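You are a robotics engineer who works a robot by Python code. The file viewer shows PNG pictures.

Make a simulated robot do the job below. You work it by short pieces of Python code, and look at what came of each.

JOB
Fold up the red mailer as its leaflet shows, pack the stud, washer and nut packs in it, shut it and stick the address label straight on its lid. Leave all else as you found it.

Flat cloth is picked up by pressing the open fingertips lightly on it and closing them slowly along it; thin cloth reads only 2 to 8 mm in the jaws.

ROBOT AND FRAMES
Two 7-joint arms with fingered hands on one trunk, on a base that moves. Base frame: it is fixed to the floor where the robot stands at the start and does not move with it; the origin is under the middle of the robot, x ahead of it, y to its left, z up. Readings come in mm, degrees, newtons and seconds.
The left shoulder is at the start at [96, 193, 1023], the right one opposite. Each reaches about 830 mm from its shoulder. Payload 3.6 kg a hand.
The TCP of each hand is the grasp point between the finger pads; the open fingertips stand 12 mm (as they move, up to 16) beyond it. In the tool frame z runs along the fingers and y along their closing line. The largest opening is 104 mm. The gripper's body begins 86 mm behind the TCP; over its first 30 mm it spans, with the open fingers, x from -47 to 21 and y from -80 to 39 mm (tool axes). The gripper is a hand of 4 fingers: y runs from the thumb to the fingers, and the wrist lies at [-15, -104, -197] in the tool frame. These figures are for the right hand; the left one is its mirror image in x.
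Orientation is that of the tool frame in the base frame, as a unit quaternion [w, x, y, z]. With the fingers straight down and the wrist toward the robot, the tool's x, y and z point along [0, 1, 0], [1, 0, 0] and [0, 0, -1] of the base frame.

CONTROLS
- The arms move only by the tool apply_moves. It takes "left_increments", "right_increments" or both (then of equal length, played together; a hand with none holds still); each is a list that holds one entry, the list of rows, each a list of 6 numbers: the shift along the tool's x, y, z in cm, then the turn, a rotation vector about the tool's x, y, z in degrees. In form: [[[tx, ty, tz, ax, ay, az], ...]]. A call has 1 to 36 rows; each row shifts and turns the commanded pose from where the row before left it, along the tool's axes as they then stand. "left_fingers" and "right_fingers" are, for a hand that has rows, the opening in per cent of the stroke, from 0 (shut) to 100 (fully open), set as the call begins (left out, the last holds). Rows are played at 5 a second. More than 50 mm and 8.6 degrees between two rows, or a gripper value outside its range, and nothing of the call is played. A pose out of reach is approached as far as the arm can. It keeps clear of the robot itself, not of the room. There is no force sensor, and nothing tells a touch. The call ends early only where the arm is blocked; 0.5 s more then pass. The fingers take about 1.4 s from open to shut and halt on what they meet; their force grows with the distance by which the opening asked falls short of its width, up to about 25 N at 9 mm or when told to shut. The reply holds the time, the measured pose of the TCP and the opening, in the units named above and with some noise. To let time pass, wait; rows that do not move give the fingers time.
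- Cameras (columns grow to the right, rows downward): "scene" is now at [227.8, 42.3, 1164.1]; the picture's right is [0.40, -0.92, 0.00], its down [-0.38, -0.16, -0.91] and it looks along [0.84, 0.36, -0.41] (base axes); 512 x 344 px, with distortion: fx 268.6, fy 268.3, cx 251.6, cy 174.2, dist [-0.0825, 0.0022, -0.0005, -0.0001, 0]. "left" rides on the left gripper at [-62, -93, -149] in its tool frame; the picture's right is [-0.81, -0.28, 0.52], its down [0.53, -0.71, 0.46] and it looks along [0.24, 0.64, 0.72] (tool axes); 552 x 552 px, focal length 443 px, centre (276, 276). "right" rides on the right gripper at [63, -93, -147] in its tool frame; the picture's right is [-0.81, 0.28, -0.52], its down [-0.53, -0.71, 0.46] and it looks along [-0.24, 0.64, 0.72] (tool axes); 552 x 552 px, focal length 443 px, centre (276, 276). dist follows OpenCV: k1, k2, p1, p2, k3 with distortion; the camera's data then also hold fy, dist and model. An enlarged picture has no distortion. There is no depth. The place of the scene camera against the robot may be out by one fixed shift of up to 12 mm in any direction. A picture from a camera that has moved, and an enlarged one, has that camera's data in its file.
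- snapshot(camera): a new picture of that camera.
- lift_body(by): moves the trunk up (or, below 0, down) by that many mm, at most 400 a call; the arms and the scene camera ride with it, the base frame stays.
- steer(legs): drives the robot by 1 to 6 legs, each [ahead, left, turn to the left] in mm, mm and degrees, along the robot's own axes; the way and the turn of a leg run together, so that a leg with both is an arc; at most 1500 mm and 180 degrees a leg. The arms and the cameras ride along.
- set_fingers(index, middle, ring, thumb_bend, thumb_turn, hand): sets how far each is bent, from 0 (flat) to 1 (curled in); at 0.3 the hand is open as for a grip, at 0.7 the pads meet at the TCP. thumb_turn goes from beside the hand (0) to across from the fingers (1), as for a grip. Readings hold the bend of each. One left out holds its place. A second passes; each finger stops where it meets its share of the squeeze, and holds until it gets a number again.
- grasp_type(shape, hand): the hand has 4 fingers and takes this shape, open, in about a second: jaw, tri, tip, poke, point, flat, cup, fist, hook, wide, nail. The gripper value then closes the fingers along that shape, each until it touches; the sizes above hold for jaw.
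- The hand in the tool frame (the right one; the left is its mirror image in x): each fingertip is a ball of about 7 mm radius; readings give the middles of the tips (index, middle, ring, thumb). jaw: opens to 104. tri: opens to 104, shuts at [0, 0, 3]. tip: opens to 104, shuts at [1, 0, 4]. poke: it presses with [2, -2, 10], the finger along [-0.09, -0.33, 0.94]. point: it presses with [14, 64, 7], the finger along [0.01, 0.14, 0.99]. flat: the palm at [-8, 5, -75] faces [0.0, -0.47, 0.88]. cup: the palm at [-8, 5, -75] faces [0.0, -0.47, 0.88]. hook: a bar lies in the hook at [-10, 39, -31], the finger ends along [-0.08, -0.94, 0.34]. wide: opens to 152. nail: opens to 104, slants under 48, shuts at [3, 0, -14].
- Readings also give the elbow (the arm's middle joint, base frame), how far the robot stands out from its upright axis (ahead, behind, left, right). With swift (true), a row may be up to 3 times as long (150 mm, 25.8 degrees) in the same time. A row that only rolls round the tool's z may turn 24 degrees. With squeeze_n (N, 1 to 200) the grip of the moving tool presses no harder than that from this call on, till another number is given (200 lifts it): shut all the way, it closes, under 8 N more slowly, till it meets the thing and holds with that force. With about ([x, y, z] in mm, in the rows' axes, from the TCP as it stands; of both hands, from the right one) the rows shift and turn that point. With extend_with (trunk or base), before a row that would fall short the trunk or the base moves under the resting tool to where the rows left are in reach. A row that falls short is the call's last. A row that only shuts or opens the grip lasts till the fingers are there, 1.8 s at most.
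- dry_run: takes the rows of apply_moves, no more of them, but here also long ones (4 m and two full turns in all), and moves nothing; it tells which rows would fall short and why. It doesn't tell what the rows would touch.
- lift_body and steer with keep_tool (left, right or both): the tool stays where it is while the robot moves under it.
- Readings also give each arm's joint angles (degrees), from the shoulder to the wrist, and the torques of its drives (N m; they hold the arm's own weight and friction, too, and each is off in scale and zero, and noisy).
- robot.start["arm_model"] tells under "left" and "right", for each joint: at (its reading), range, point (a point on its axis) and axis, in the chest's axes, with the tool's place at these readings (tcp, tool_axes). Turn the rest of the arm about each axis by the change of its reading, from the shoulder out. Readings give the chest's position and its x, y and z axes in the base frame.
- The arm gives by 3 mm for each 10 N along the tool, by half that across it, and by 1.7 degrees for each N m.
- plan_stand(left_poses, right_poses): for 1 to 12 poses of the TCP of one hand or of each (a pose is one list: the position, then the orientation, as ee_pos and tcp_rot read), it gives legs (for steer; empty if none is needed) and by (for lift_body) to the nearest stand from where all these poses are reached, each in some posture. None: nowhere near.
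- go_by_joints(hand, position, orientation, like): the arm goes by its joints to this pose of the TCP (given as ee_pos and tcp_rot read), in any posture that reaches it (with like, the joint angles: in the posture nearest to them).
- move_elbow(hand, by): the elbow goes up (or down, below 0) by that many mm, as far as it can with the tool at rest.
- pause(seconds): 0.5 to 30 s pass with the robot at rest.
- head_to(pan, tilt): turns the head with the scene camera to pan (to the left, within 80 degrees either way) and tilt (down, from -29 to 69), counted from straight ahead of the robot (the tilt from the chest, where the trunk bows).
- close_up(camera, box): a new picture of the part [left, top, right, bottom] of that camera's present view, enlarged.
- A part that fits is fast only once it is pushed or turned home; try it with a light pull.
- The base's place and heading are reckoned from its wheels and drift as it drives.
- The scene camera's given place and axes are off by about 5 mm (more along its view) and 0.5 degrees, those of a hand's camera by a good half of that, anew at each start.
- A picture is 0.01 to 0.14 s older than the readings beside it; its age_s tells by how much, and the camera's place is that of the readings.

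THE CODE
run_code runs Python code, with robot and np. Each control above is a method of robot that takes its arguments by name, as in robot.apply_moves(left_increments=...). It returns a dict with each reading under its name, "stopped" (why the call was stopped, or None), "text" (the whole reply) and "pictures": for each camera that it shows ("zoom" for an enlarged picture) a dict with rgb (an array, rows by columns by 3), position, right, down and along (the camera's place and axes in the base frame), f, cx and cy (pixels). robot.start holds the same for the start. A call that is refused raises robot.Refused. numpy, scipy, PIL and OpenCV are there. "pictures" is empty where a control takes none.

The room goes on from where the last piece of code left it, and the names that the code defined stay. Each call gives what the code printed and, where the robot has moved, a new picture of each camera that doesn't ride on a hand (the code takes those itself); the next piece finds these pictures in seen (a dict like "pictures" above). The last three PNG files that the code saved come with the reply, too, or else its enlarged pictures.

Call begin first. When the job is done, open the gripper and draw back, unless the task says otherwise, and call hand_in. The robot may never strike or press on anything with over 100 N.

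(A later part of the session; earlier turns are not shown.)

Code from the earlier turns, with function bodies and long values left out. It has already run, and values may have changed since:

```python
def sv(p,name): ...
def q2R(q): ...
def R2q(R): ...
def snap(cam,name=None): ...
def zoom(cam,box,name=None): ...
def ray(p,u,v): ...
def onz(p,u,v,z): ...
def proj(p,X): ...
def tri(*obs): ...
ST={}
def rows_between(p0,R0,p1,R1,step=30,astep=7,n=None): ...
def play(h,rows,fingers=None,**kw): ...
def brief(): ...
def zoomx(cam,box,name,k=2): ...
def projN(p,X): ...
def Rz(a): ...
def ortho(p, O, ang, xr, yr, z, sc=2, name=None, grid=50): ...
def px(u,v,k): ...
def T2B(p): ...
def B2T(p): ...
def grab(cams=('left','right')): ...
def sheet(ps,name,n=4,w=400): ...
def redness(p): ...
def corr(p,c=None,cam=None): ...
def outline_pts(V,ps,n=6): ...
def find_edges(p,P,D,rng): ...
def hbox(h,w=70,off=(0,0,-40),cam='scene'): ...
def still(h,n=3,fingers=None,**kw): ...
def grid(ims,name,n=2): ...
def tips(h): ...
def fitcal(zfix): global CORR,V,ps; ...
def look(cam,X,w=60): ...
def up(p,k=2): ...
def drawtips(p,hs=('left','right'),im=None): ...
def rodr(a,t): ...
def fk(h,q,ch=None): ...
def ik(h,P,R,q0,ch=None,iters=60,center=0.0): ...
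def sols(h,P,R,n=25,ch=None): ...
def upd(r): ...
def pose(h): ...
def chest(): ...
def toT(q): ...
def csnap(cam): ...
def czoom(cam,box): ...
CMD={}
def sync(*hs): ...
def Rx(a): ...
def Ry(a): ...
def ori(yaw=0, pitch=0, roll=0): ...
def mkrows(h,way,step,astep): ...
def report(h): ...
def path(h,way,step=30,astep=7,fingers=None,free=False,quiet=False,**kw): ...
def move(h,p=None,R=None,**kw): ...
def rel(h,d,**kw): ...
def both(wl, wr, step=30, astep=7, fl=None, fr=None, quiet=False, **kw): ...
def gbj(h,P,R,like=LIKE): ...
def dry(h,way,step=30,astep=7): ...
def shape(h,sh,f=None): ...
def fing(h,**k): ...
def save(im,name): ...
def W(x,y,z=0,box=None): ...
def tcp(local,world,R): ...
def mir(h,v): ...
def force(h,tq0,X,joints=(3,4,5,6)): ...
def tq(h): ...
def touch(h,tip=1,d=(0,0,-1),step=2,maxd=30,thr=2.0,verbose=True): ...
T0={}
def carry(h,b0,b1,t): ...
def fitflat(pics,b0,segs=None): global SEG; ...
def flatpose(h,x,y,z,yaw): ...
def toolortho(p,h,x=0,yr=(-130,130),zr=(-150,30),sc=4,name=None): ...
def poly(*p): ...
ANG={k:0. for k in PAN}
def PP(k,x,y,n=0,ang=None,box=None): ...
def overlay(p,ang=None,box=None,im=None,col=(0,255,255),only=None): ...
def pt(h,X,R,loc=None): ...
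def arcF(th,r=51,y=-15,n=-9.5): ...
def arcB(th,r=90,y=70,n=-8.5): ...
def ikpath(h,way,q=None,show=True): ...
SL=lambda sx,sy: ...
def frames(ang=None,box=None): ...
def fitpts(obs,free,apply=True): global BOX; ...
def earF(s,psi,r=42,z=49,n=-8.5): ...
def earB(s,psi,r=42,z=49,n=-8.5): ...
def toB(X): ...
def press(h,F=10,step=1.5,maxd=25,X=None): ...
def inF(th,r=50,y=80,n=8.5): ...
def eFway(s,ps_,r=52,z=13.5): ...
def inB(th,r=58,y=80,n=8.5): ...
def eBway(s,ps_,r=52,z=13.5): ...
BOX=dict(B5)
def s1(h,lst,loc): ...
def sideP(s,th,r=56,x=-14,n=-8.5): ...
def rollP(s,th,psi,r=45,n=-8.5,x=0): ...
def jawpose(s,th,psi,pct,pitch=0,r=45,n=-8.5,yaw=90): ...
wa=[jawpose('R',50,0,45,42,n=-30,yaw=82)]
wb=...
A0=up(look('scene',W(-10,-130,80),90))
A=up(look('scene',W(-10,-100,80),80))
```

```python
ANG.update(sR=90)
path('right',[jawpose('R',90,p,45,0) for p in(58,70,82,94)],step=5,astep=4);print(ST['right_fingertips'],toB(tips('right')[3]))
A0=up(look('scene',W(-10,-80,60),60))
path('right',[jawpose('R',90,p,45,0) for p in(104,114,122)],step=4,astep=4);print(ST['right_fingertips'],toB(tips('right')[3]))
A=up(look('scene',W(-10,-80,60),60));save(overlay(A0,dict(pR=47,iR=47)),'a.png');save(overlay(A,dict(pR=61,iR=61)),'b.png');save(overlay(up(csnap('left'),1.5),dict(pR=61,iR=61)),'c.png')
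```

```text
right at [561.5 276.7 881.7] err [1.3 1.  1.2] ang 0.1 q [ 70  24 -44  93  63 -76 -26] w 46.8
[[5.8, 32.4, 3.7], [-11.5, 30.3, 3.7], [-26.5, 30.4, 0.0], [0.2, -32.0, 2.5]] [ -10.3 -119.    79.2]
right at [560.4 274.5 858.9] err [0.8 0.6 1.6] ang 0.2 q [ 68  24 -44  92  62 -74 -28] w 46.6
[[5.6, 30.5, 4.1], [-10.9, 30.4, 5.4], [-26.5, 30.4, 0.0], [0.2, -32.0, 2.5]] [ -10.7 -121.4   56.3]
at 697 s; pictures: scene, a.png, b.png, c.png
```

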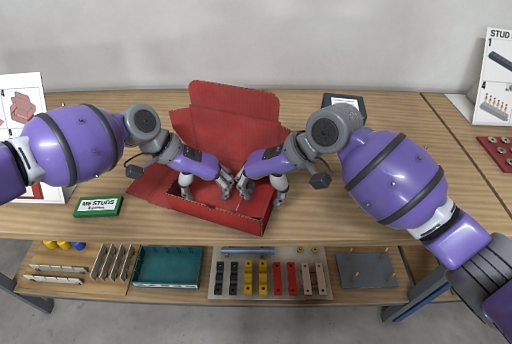

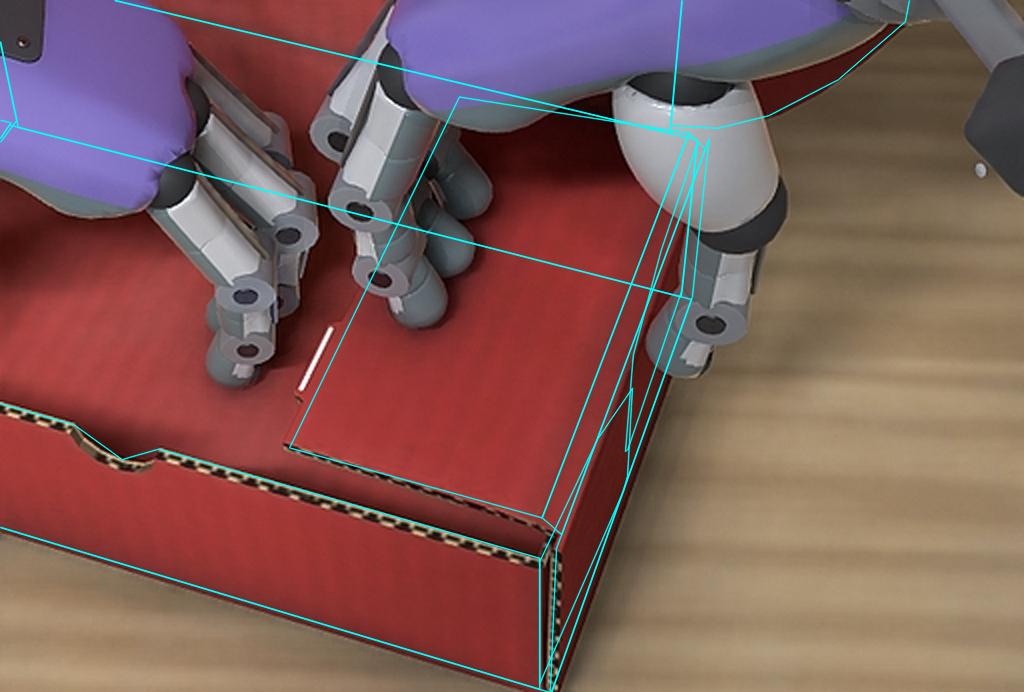

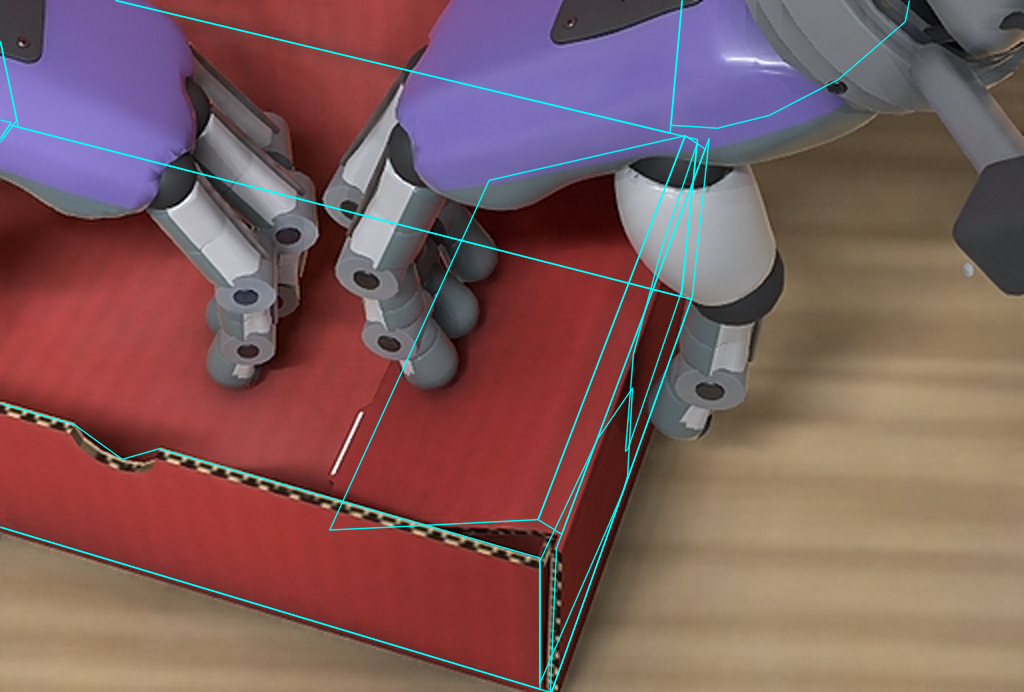

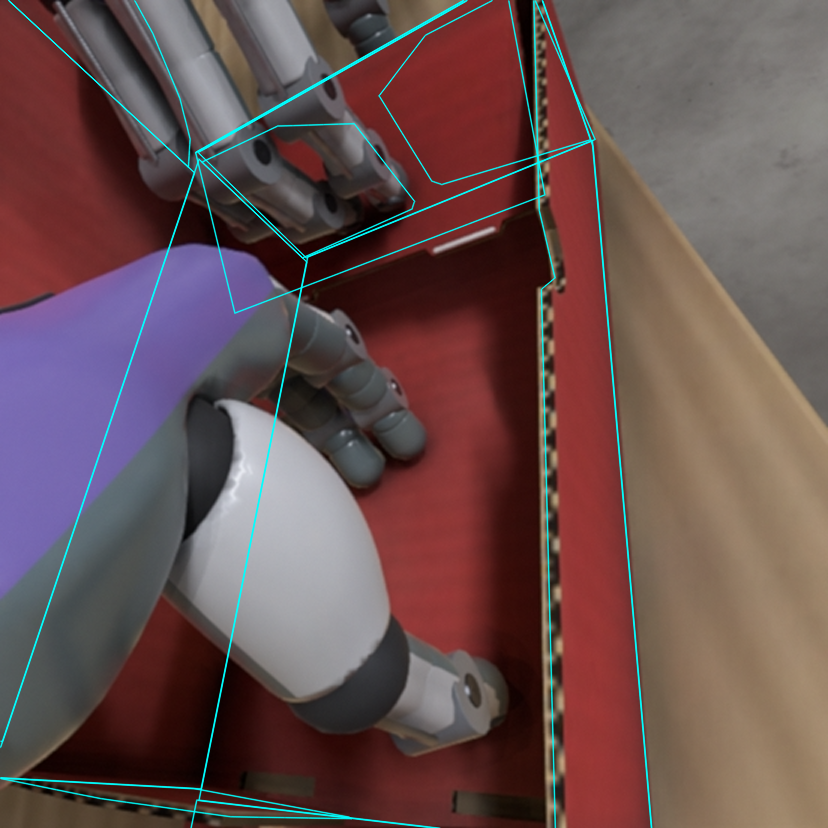

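```python
def rollP(s,th,psi,r=45,n=-8.5,x=0):
    sg=1 if s=='L' else -1;p1=min(90,psi*0.66)
    return PP('i'+s,x,sg*(180+r),n,ang={'s'+s:th,'p'+s:p1,'i'+s:psi-p1})
def rollstep(s,psi,r=45,thumbY=117):
    h='left' if s=='L' else 'right'
    f=toB(rollP(s,90,psi,r));pct=float(max(0,(thumbY-abs(f[1])-14)/1.05))
    path(h,[jawpose(s,90,psi,pct,0,r=r)],step=4,quiet=True);still(h,1,pct,squeeze_n=12)
    t=[toB(x) for x in tips(h)];print(psi,'pct %.0f'%pct,'w',ST[h+'_grip_width'],'want',f,'mid',t[1],'thumb',t[3],'err',pose(h)[0]-CMD[h][0])
for p in(132,143,154,163): rollstep('R',p)
A=up(look('scene',W(-10,-80,40),55));save(A,'b.png');save(up(look('left',W(-10,-90,10),150),1.5),'c.png')
```

```text
132 pct 39 w 39.5 want [ -0.  -62.4  43.3] mid [  1.2 -61.8  43.7] thumb [ -10.  -115.2   45.3] err [ 0.9  0.1 -0.1]
143 pct 34 w 37.3 want [ -0.  -67.6  35.9] mid [  1.5 -66.3  35.9] thumb [  -9.3 -116.    37.5] err [ 1.6 -0.9  0.3]
154 pct 27 w 32.2 want [ -0.  -74.1  30. ] mid [  0.2 -72.7  30. ] thumb [ -10.8 -116.    31.9] err [-0.3  0.  -0.3]
163 pct 22 w 25.8 want [ -0.  -80.2  26.2] mid [  1.6 -79.5  27.8] thumb [  -9.6 -115.6   29. ] err [ 0.8 -1.   0.5]
at 704 s; pictures: scene, b.png, c.png
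```

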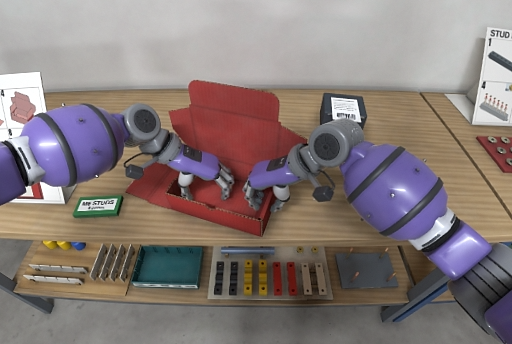

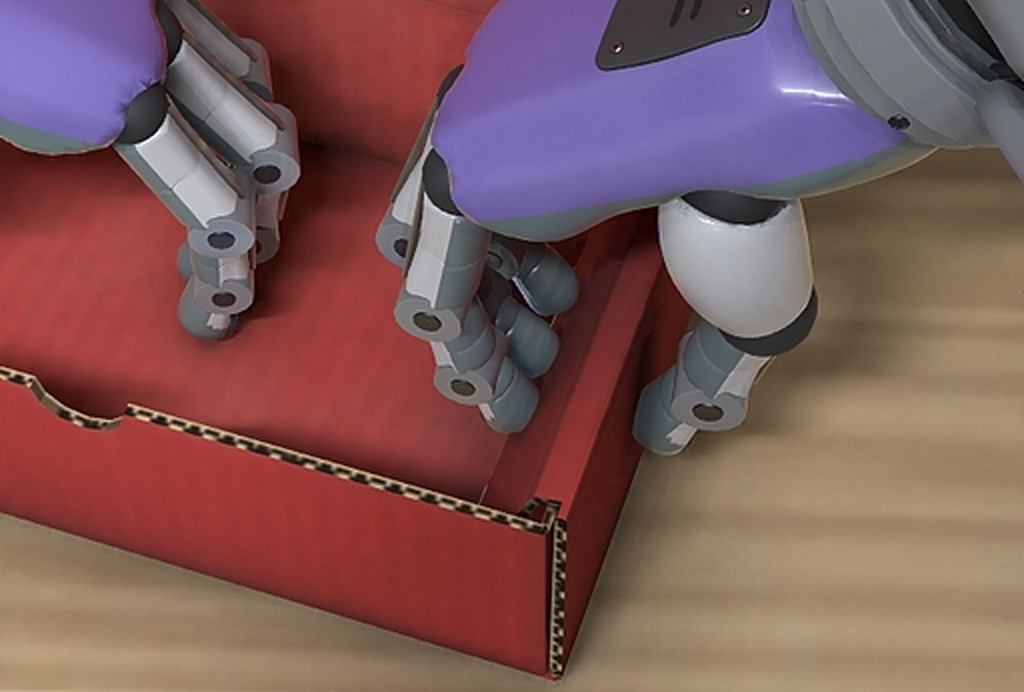

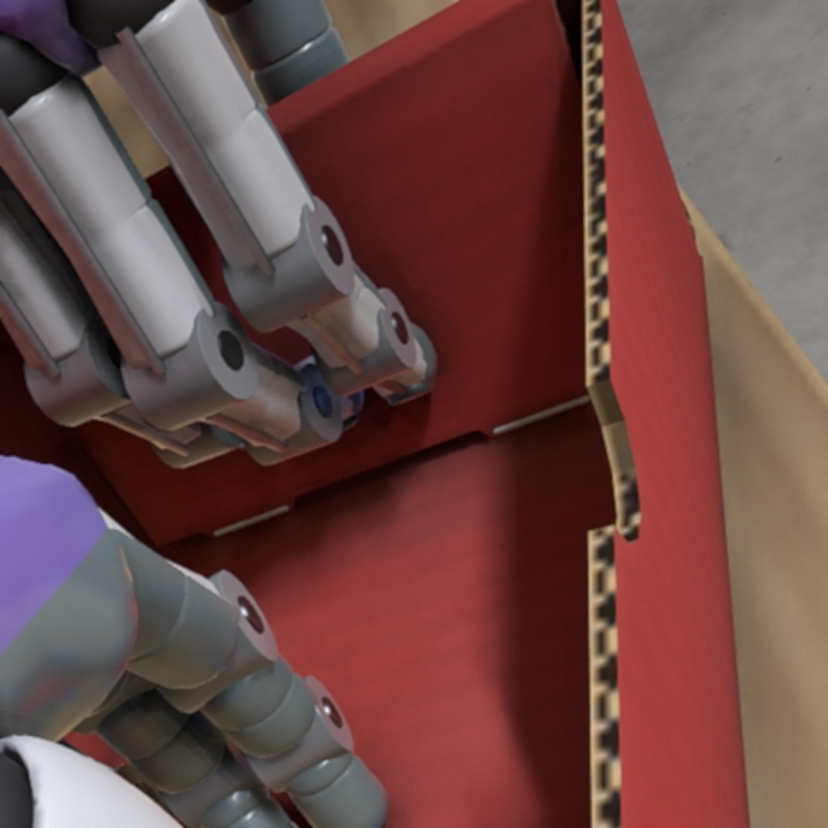

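```python
for p in(170,177,183): rollstep('R',p)
A=up(look('scene',W(-10,-80,40),55));save(A,'b.png');save(up(look('left',W(-10,-90,10),150),1.5),'c.png')
```

```text
170 pct 17 w 24.1 want [ -0.  -85.3  23.9] mid [  1.3 -80.5  27.5] thumb [ -10.3 -114.5   29.3] err [1.4 1.  3.1]
177 pct 12 w 24.0 want [ -0.  -90.7  22.3] mid [  0.7 -83.1  27.4] thumb [ -10.9 -117.1   29. ] err [0.9 1.3 4.5]
183 pct 7 w 23.7 want [ -0.  -95.4  21.4] mid [  0.8 -82.1  26.2] thumb [ -10.3 -115.2   27.7] err [2.1 4.4 4.1]
at 708 s; pictures: scene, b.png, c.png
```

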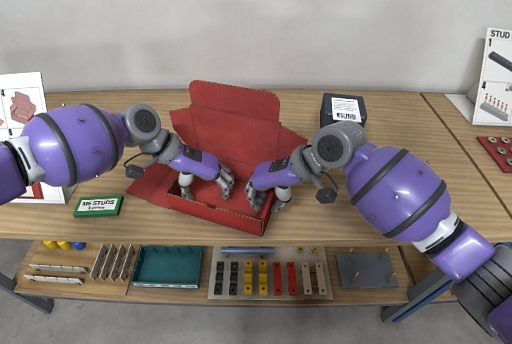

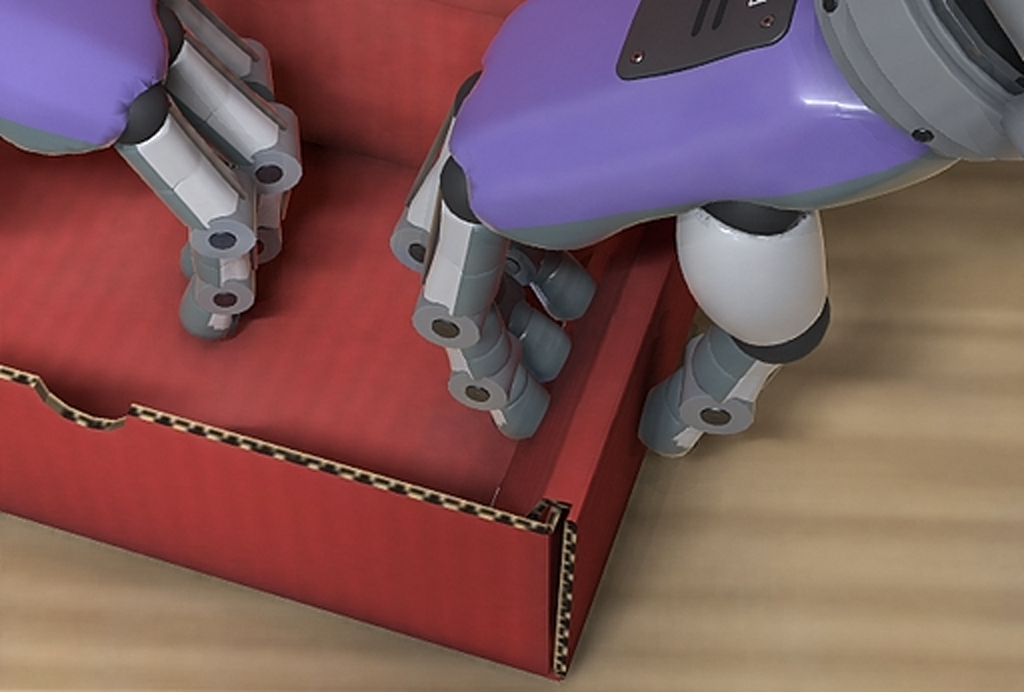

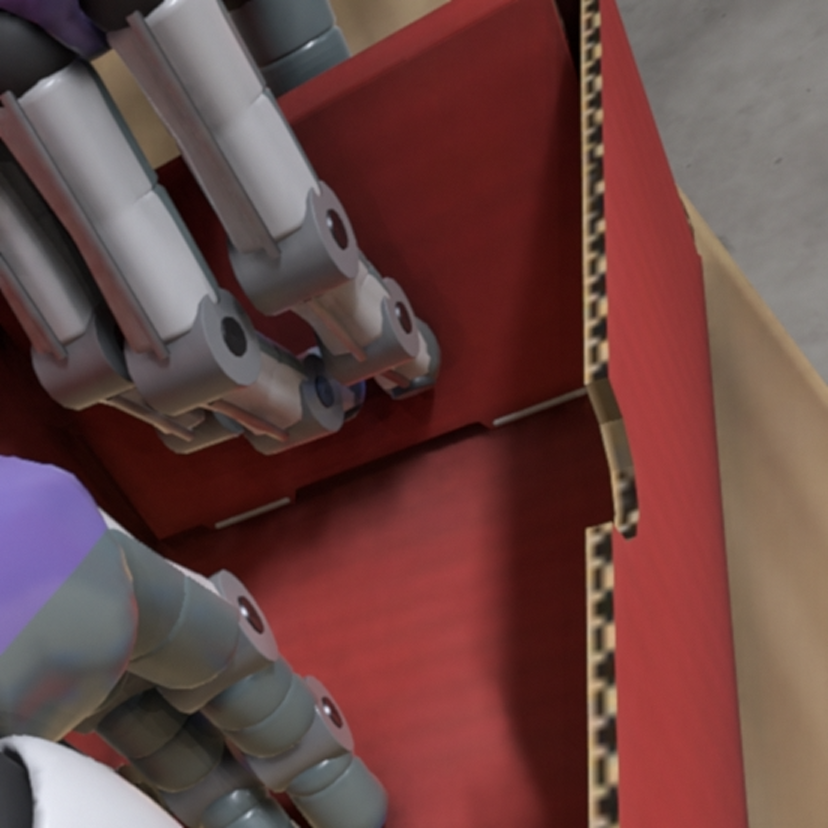

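```python
def st(h): 
    t=[toB(x) for x in tips(h)];print('w',ST[h+'_grip_width'],'idx',t[0],'mid',t[1],'thumb',t[3],'err',pose(h)[0]-CMD[h][0])
rel('right',Rz(BOX['a'])@[0,2,5],step=2,quiet=True);st('right')
rel('right',[0,0,2],step=2,quiet=True);st('right')
still('right',2,0,squeeze_n=18);st('right')
A=up(look('scene',W(-10,-80,40),55));save(A,'b.png');save(up(look('left',W(-10,-90,10),150),1.5),'c.png')
```

```text
w 22.9 idx [-17.  -84.3  26.3] mid [  0.6 -83.5  27.3] thumb [ -10.3 -118.3   29. ] err [0.8 1.3 0.4]
w 21.4 idx [-16.6 -83.1  28. ] mid [  0.3 -83.1  27.6] thumb [ -10.2 -117.7   29.8] err [ 1.2  1.8 -0.9]
w 20.6 idx [-16.7 -83.3  28. ] mid [  0.7 -84.2  27.6] thumb [ -10.5 -116.4   29.1] err [ 1.   1.6 -0.9]
at 710 s; pictures: scene, b.png, c.png
```

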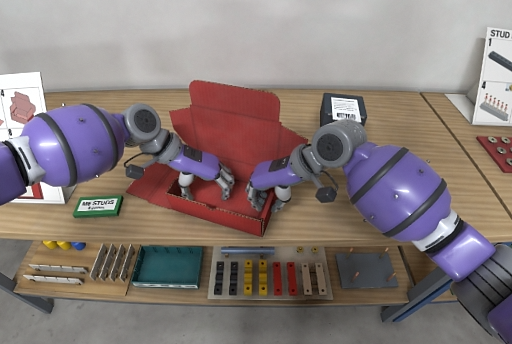

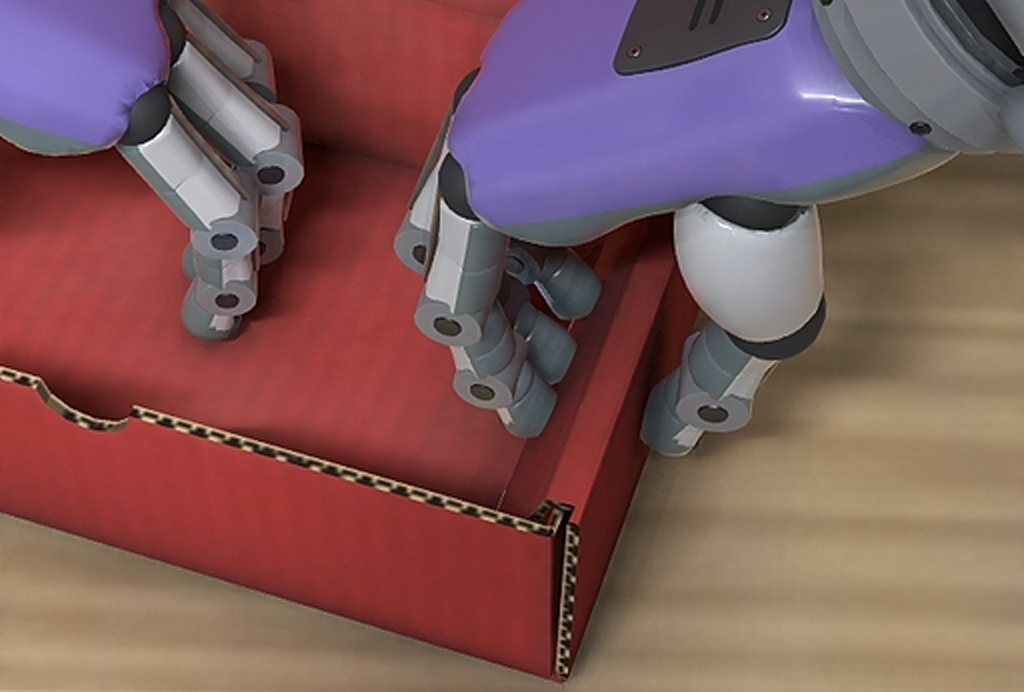

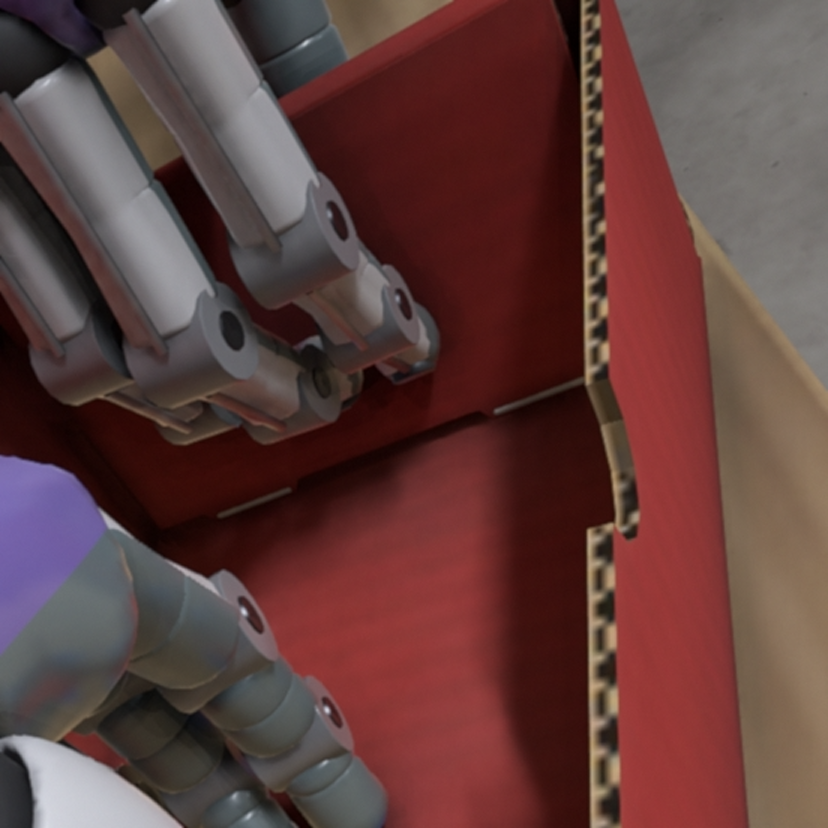

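```python
def about(h,loc,R2,**kw):
    P,R=CMD[h];X=P+R@np.array(loc,float);return move(h,tcp(loc,X,R2),R2,**kw)
for pi in(3,6,9):
    about('right',ST['right_fingertips'][3],ori(BOX['a']+90,pi),quiet=True);st('right')
A=up(look('scene',W(-10,-80,40),55));save(A,'b.png');save(up(look('left',W(-10,-90,10),150),1.5),'c.png')
```

```text
w 17.8 idx [-14.7 -88.3  30.9] mid [  1.4 -87.3  31.2] thumb [  -8.5 -116.1   30.5] err [2.4 0.5 0.1]
w 15.4 idx [-15.7 -91.1  29.6] mid [  0.3 -89.5  31.2] thumb [  -9.5 -117.3   28.8] err [ 0.4 -0.8 -1.1]
w 13.6 idx [-15.2 -90.1  32.8] mid [  0.9 -90.   34.1] thumb [  -8.6 -115.9   31.2] err [ 1.5 -0.3  0.8]
at 714 s; pictures: scene, b.png, c.png
```

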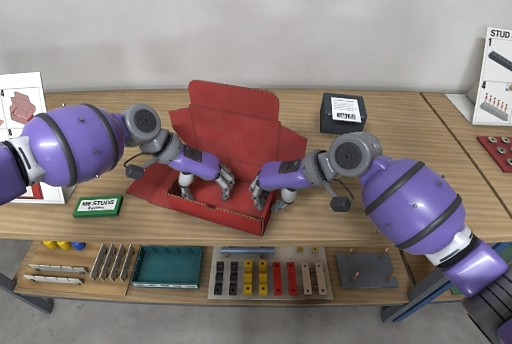

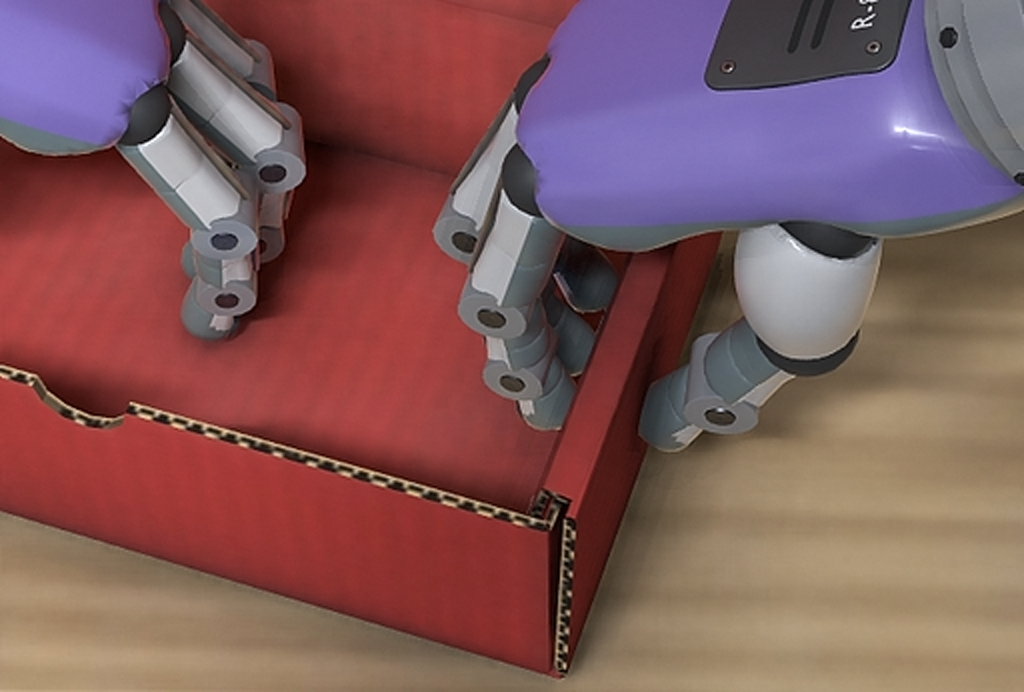

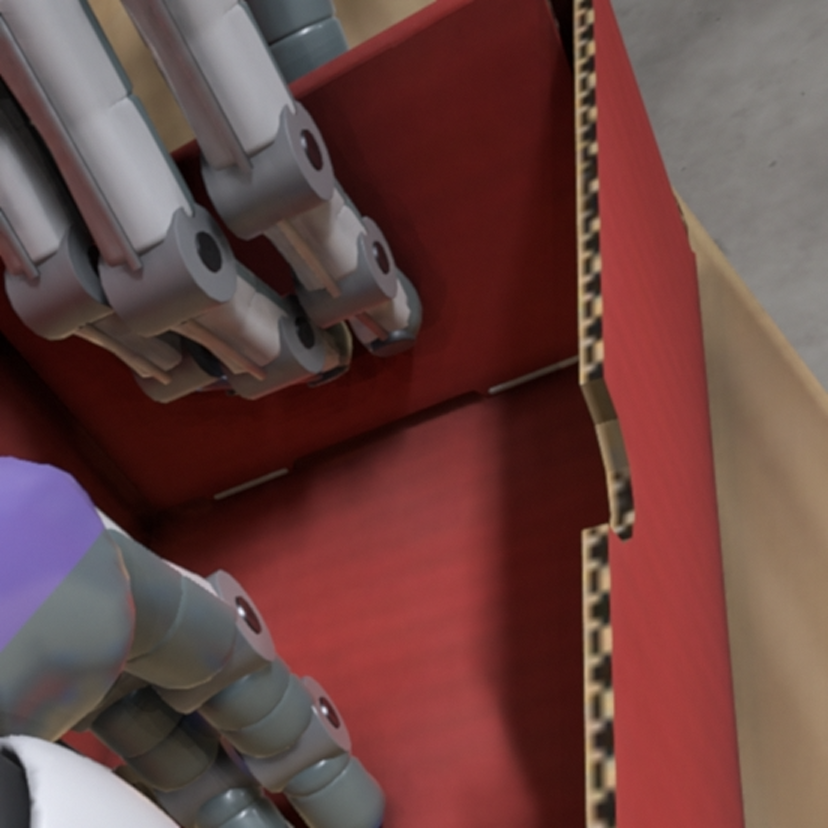

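```python
about('right',ST['right_fingertips'][3],ori(BOX['a']+90,12),quiet=True);st('right')
still('right',3,0,squeeze_n=30);st('right')
rel('right',Rz(BOX['a'])@[0,-1.5,0],step=2,quiet=True);st('right')
A=up(look('scene',W(-10,-80,40),55));save(A,'b.png');save(up(look('left',W(-10,-90,10),150),1.5),'c.png')
```

```text
w 13.2 idx [-16.6 -90.6  34.6] mid [ -0.6 -89.4  35.2] thumb [ -10.2 -115.1   30.9] err [0.3 1.  0.5]
w 8.7 idx [-15.6 -95.5  34.3] mid [  0.2 -94.9  34.4] thumb [  -9.2 -114.7   32.1] err [ 1.2 -1.2  0.3]
w 8.5 idx [-15.7 -95.8  34.6] mid [ -0.2 -94.8  35.4] thumb [  -9.4 -113.3   31.9] err [ 1.5 -0.1  0.6]
at 716 s; pictures: scene, b.png, c.png
```

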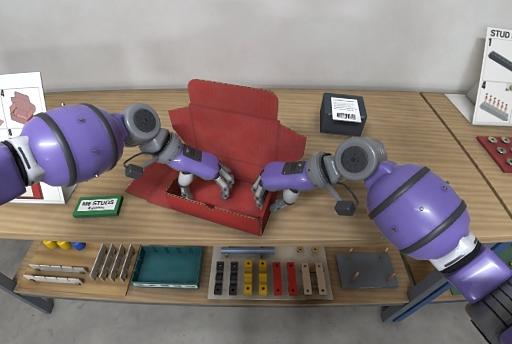

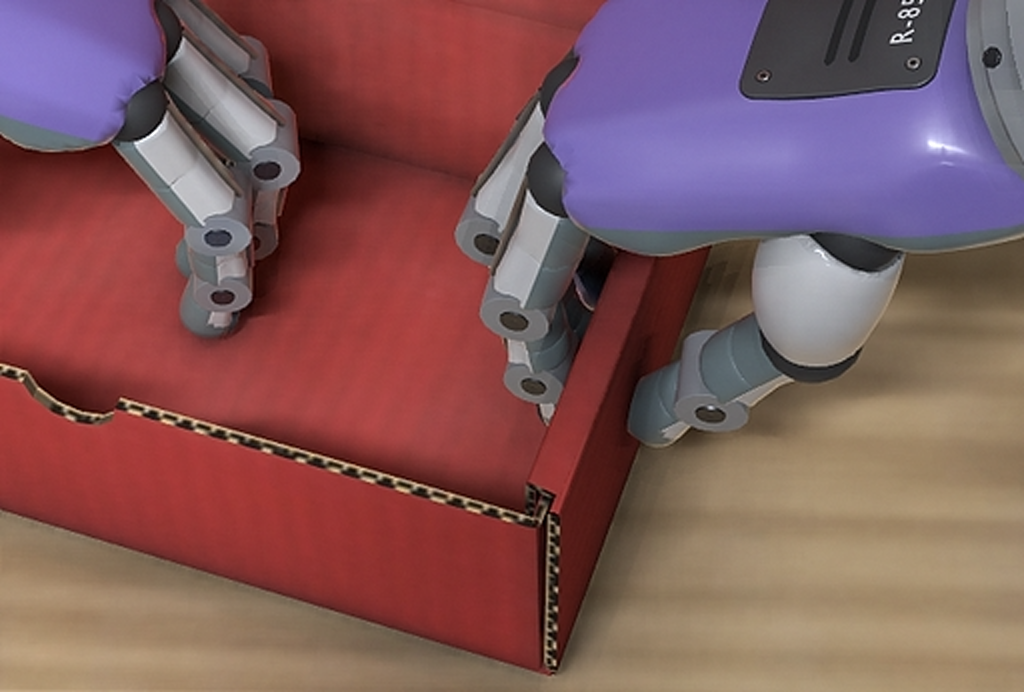

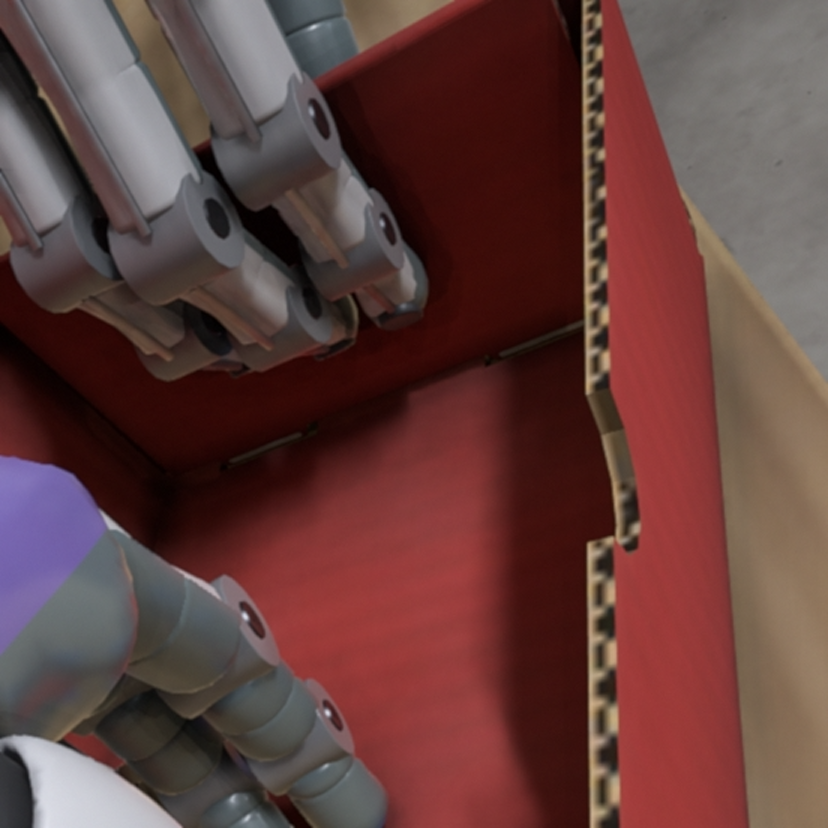

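```python
for pi in(6,0,-4):
    about('right',ST['right_fingertips'][3],ori(BOX['a']+90,pi),quiet=True)
st('right')
C0=up(look('left',W(-10,-90,10),150),1.2)
still('right',2,14,squeeze_n=200);still('right',2,30);st('right')
A=up(look('scene',W(-10,-80,40),55));save(A,'b.png');grid([C0['rgb'],up(look('left',W(-10,-90,10),150),1.2)['rgb']],'c.png')
```

```text
w 6.7 idx [-16.9 -97.1  30. ] mid [ -0.3 -96.5  30.3] thumb [ -10.6 -116.6   32.2] err [-0.2 -1.   1. ]
w 29.9 idx [-17.  -84.4  27.8] mid [ -0.1 -85.4  27.1] thumb [ -11.1 -131.5   31.2] err [-0.6 -1.4  0.3]
at 721 s; pictures: scene, b.png, c.png
```

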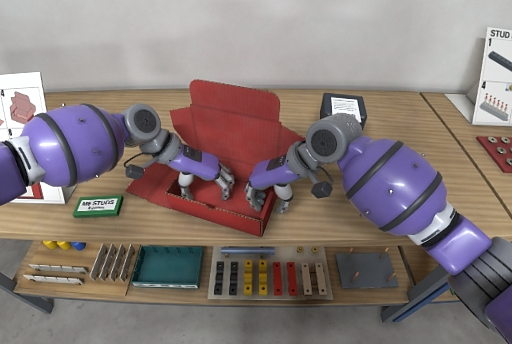

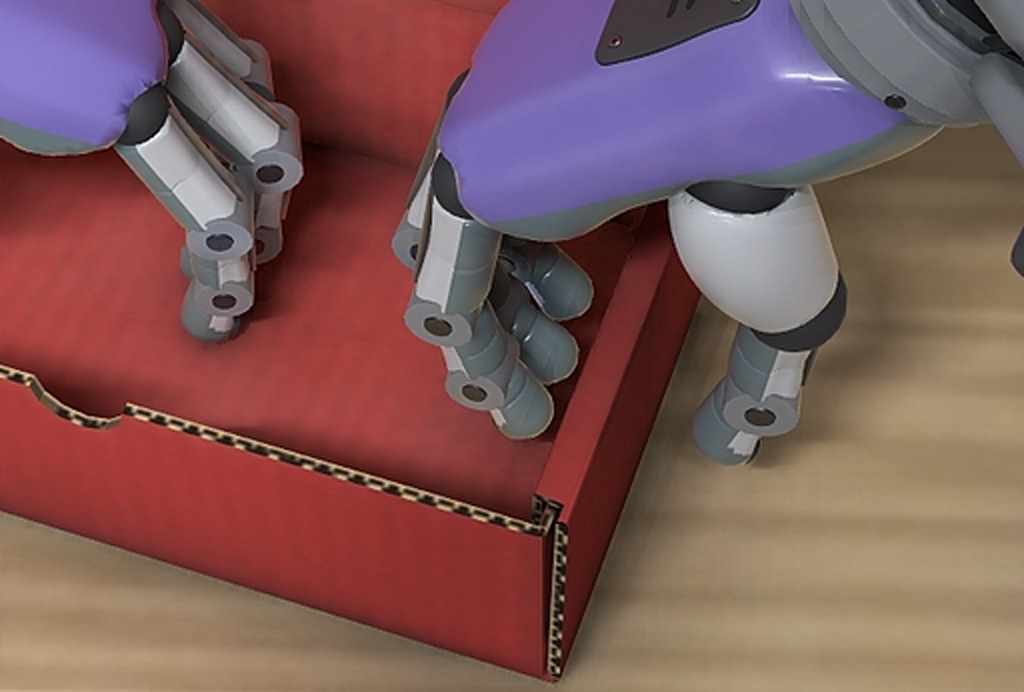

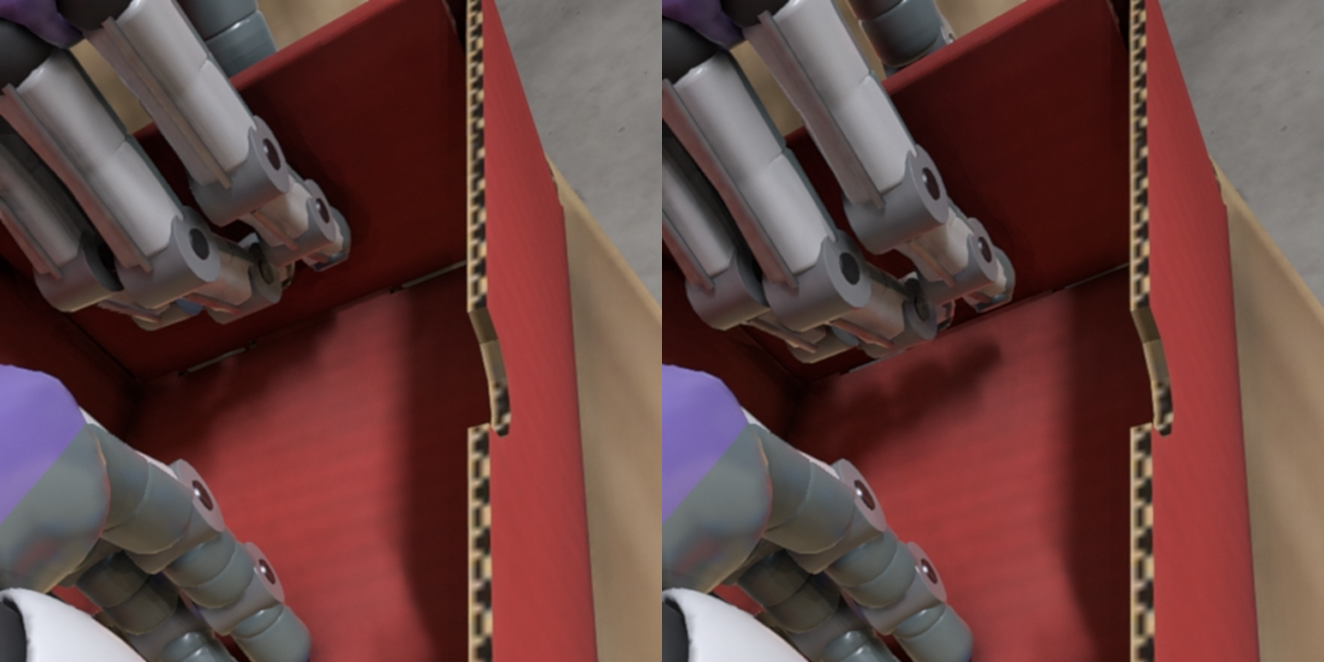

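```python
ANG.update(pR=90,iR=90,eFR=90,eBR=90)
rel('right',[0,0,70],step=12,free=True)
move('right',W(-80,-220,130),ori(BOX['a']+60),free=True)
save(up(look('left',W(0,-100,5),70),1.5),'c.png')
A=up(look('scene',W(-10,-80,40),60));save(overlay(A),'b.png')
```

```text
right at [554.4 259.4 903. ] err [-0.1  0.1  0.3] ang 0.3 q [ 73  25 -44  96  64 -82 -22] w 29.9
right at [452.7 175.6 930.8] err [1.  1.3 0.8] ang 0.4 q [ 52  47 -31 135  52 -82  17] w 29.8
at 724 s; pictures: scene, c.png, b.png
```

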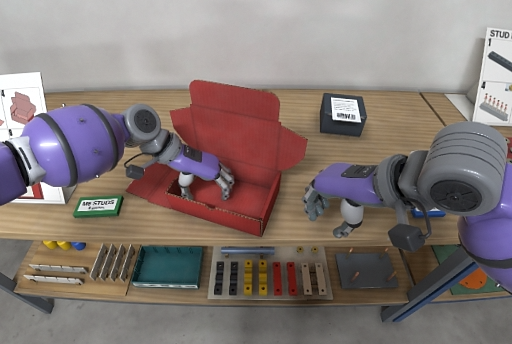

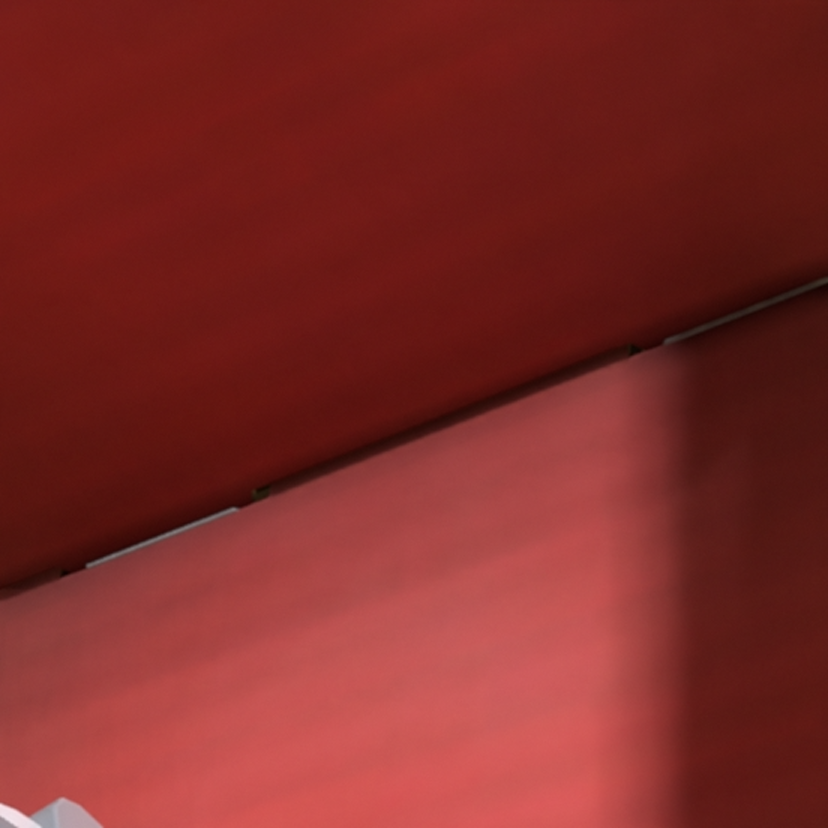

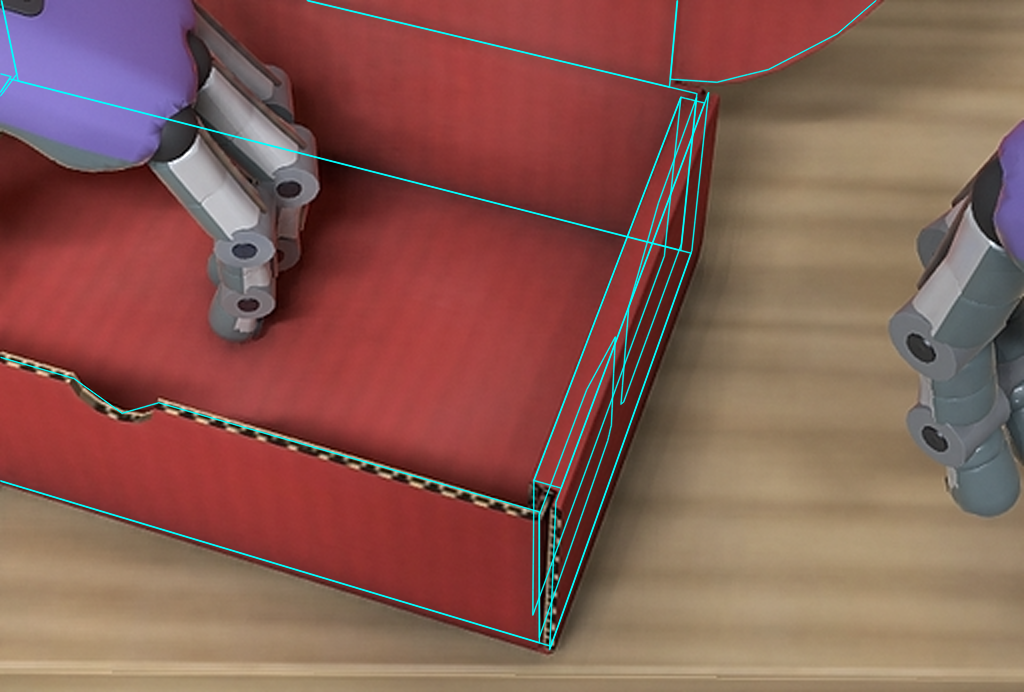

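```python
rel('left',[0,0,16],step=8,quiet=True);rel('left',[0,0,85],step=15,quiet=True)
path('left',[(W(-60,120,140),None),([490,560,960],ori(-45))],free=True)
shape('right','tri',40)
G=PP('front',-66.5-36,-38);Rr=ori(BOX['a'])
way=[(W(-80,-100,130),ori(BOX['a']+25)),(G+[0,0,70],Rr),(G,Rr)]
dry('right',way);path('right',way,free=True,step=20)
still('right',3,0,squeeze_n=20)
B6=dict(c=np.array([594.,238.]),a=22.)
way=[carry('right',BOX,B6,t) for t in np.linspace(0,1,7)[1:]]
path('right',way,step=7,astep=2.5)
still('right',3,40);rel('right',[0,0,75],step=15,free=True)
move('right',[520,60,930],ori(55),free=True)
BOX=dict(B6)
A=up(look('scene',W(0,40,40),120));save(overlay(A),'a.png')
```

```text
left at [490.5 559.  961.8] err [ 0.5 -1.   1.8] ang 0.3 q [110  82 -90 118  93 -49 -11] w 63.2
every row is in reach
right fingertips at the last pose, as now bent (base frame): [[447.0, 467.0, 832.0], [446.0, 450.0, 832.0], [411.0, 438.0, 892.0], [393.0, 464.0, 834.0]]
right at [522.9 342.1 835.5] err [ 0.5 -0.2 -1.7] ang 0.4 q [  72    7  -72   98   10 -105   87] w 41.6
right at [545.2 176.1 837.7] err [ 0.4 -1.   1.2] ang 0.1 q [ 74  47 -69 112  36 -62  44] w 0.0
right at [545.2 177.  912.9] err [ 0.4 -0.1  1.4] ang 0.3 q [ 83  49 -66 119  45 -70  44] w 42.1
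right at [519.2  61.1 928.9] err [-0.8  1.1 -1.1] ang 0.2 q [ 82  70 -61 110  91 -56 -22] w 42.1
at 749 s; pictures: scene, a.png
```

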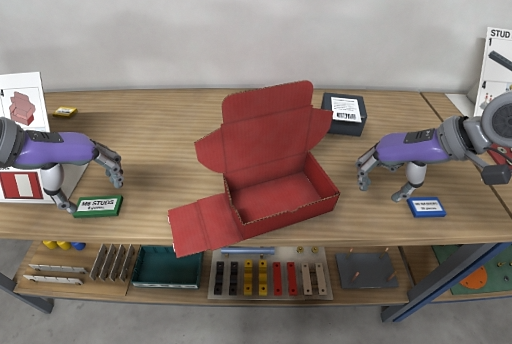

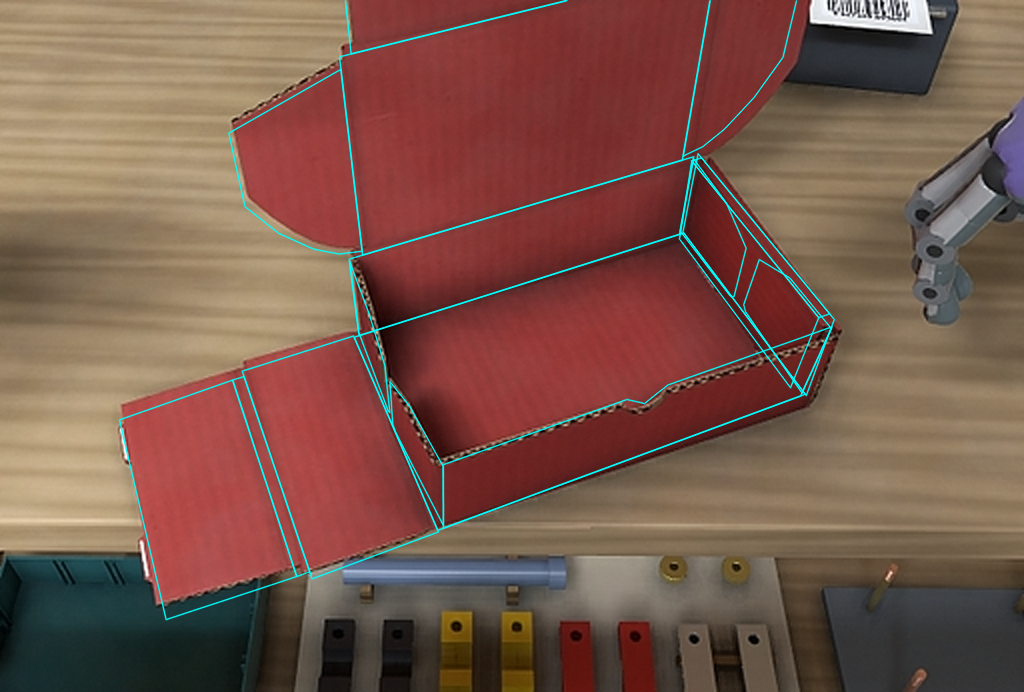

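```python
fitpts([(A,'iL',-61,243,157,604),(A,'iL',61,243,121,405),(A,'sL',67.5,173.5,243,362),(A,'back',131,105,354,257),(A,'front',-131,105,440,461),(A,'front',-131,11,624,403),(A,'front',-131,-11,668,390),(A,'front',-131,-105,833,339),(A,'wL',234.5,152.7,232,121),(A,'eFL',-114,167,390,378)],['box','back','lid','front','eFL'])
shape('right','jaw',62);still('right',2,62,squeeze_n=200)
Rr=ori(BOX['a']+66,-1)
way=[(W(-25,-70,130),Rr),(W(-12,-42,115),Rr),(W(-12,-42,22),Rr)]
path('right',way,step=15,free=True);T0['right']=press('right',12);print([toB(t) for t in tips('right')])
shape('left','point');fing('left',index=0.14);TPL=np.array(ST['left_fingertips'][0]);print(TPL)
wa=s1('left',[(-70,295,45,55,25),(-66,292,-14,52,32),(-47,222,-14,52,32)],TPL)
print(W(-47,222),W(-70,295));dry('left',wa)
upd(robot.move_elbow(hand='left',by=-120));report('left')
```

```text
{'back': 92.2, 'lid': -5.8, 'front': 85.2, 'eFL': 86.5} {'c': [593.4, 237.2], 'a': 19.8} res [1.8 1.2 2.  0.2 3.6 0.7 2.2 3.  0.4 2.3]
right at [595.5 192.7 821.7] err [-0.8 -0.9 -0.3] ang 0.3 q [ 84  32 -67  70  95 -65 -61] w 65.0
press right 15.0 [-2.6  1.6 14.3] [809.8 811.4 814.7 811.3]
[array([-0.1, -1.3,  9.8]), array([13.6, -9.8, 11.4]), array([ 29.6, -15.3,  14.7]), array([-27.7, -77.5,  11.3])]
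[-7.8 80.2 -8.2]
[473.9 430.1 800. ] [427.6 491.  800. ]
every row is in reach
left fingertips at the last pose, as now bent (base frame): [[350.0, 536.0, 786.0], [261.0, 584.0, 781.0], [260.0, 600.0, 785.0], [299.0, 542.0, 775.0]]
left at [492.1 559.  960.8] err [ 1.9 -0.6  0.1] ang 0.1 q [ 44  63 -10 118  80 -74 -14] w 38.2
at 768 s; pictures: scene
```

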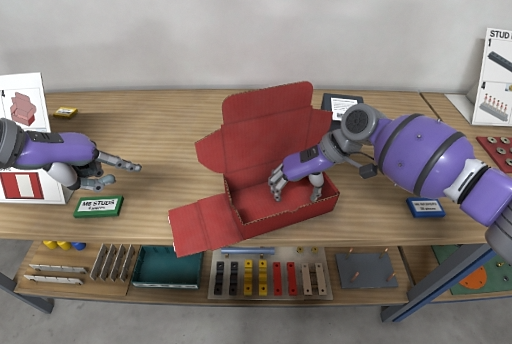

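```python
ANG.update(back=90,lid=-2)
path('left',wa[:2],step=12,astep=4,free=True)
path('left',wa[2:],step=8,astep=4,free=True)
print(tips('left')[0])
A=up(look('scene',W(-20,170,0),80));save(drawtips(A,im=overlay(A)),'a.png');save(overlay(up(csnap('right'),1.5)),'b.png')
```

```text
left at [381.8 531.4 736.2] err [-0.8  1.4 -0.3] ang 0.3 q [-11  24  12 108 104 -34 -88] w 38.2
left at [424.5 471.2 735.9] err [ 0.3  0.6 -0.6] ang 0.2 q [ -3  25   0 109  87 -25 -72] w 38.2
[474.1 430.7 785.5]
at 775 s; pictures: scene, a.png, b.png
```

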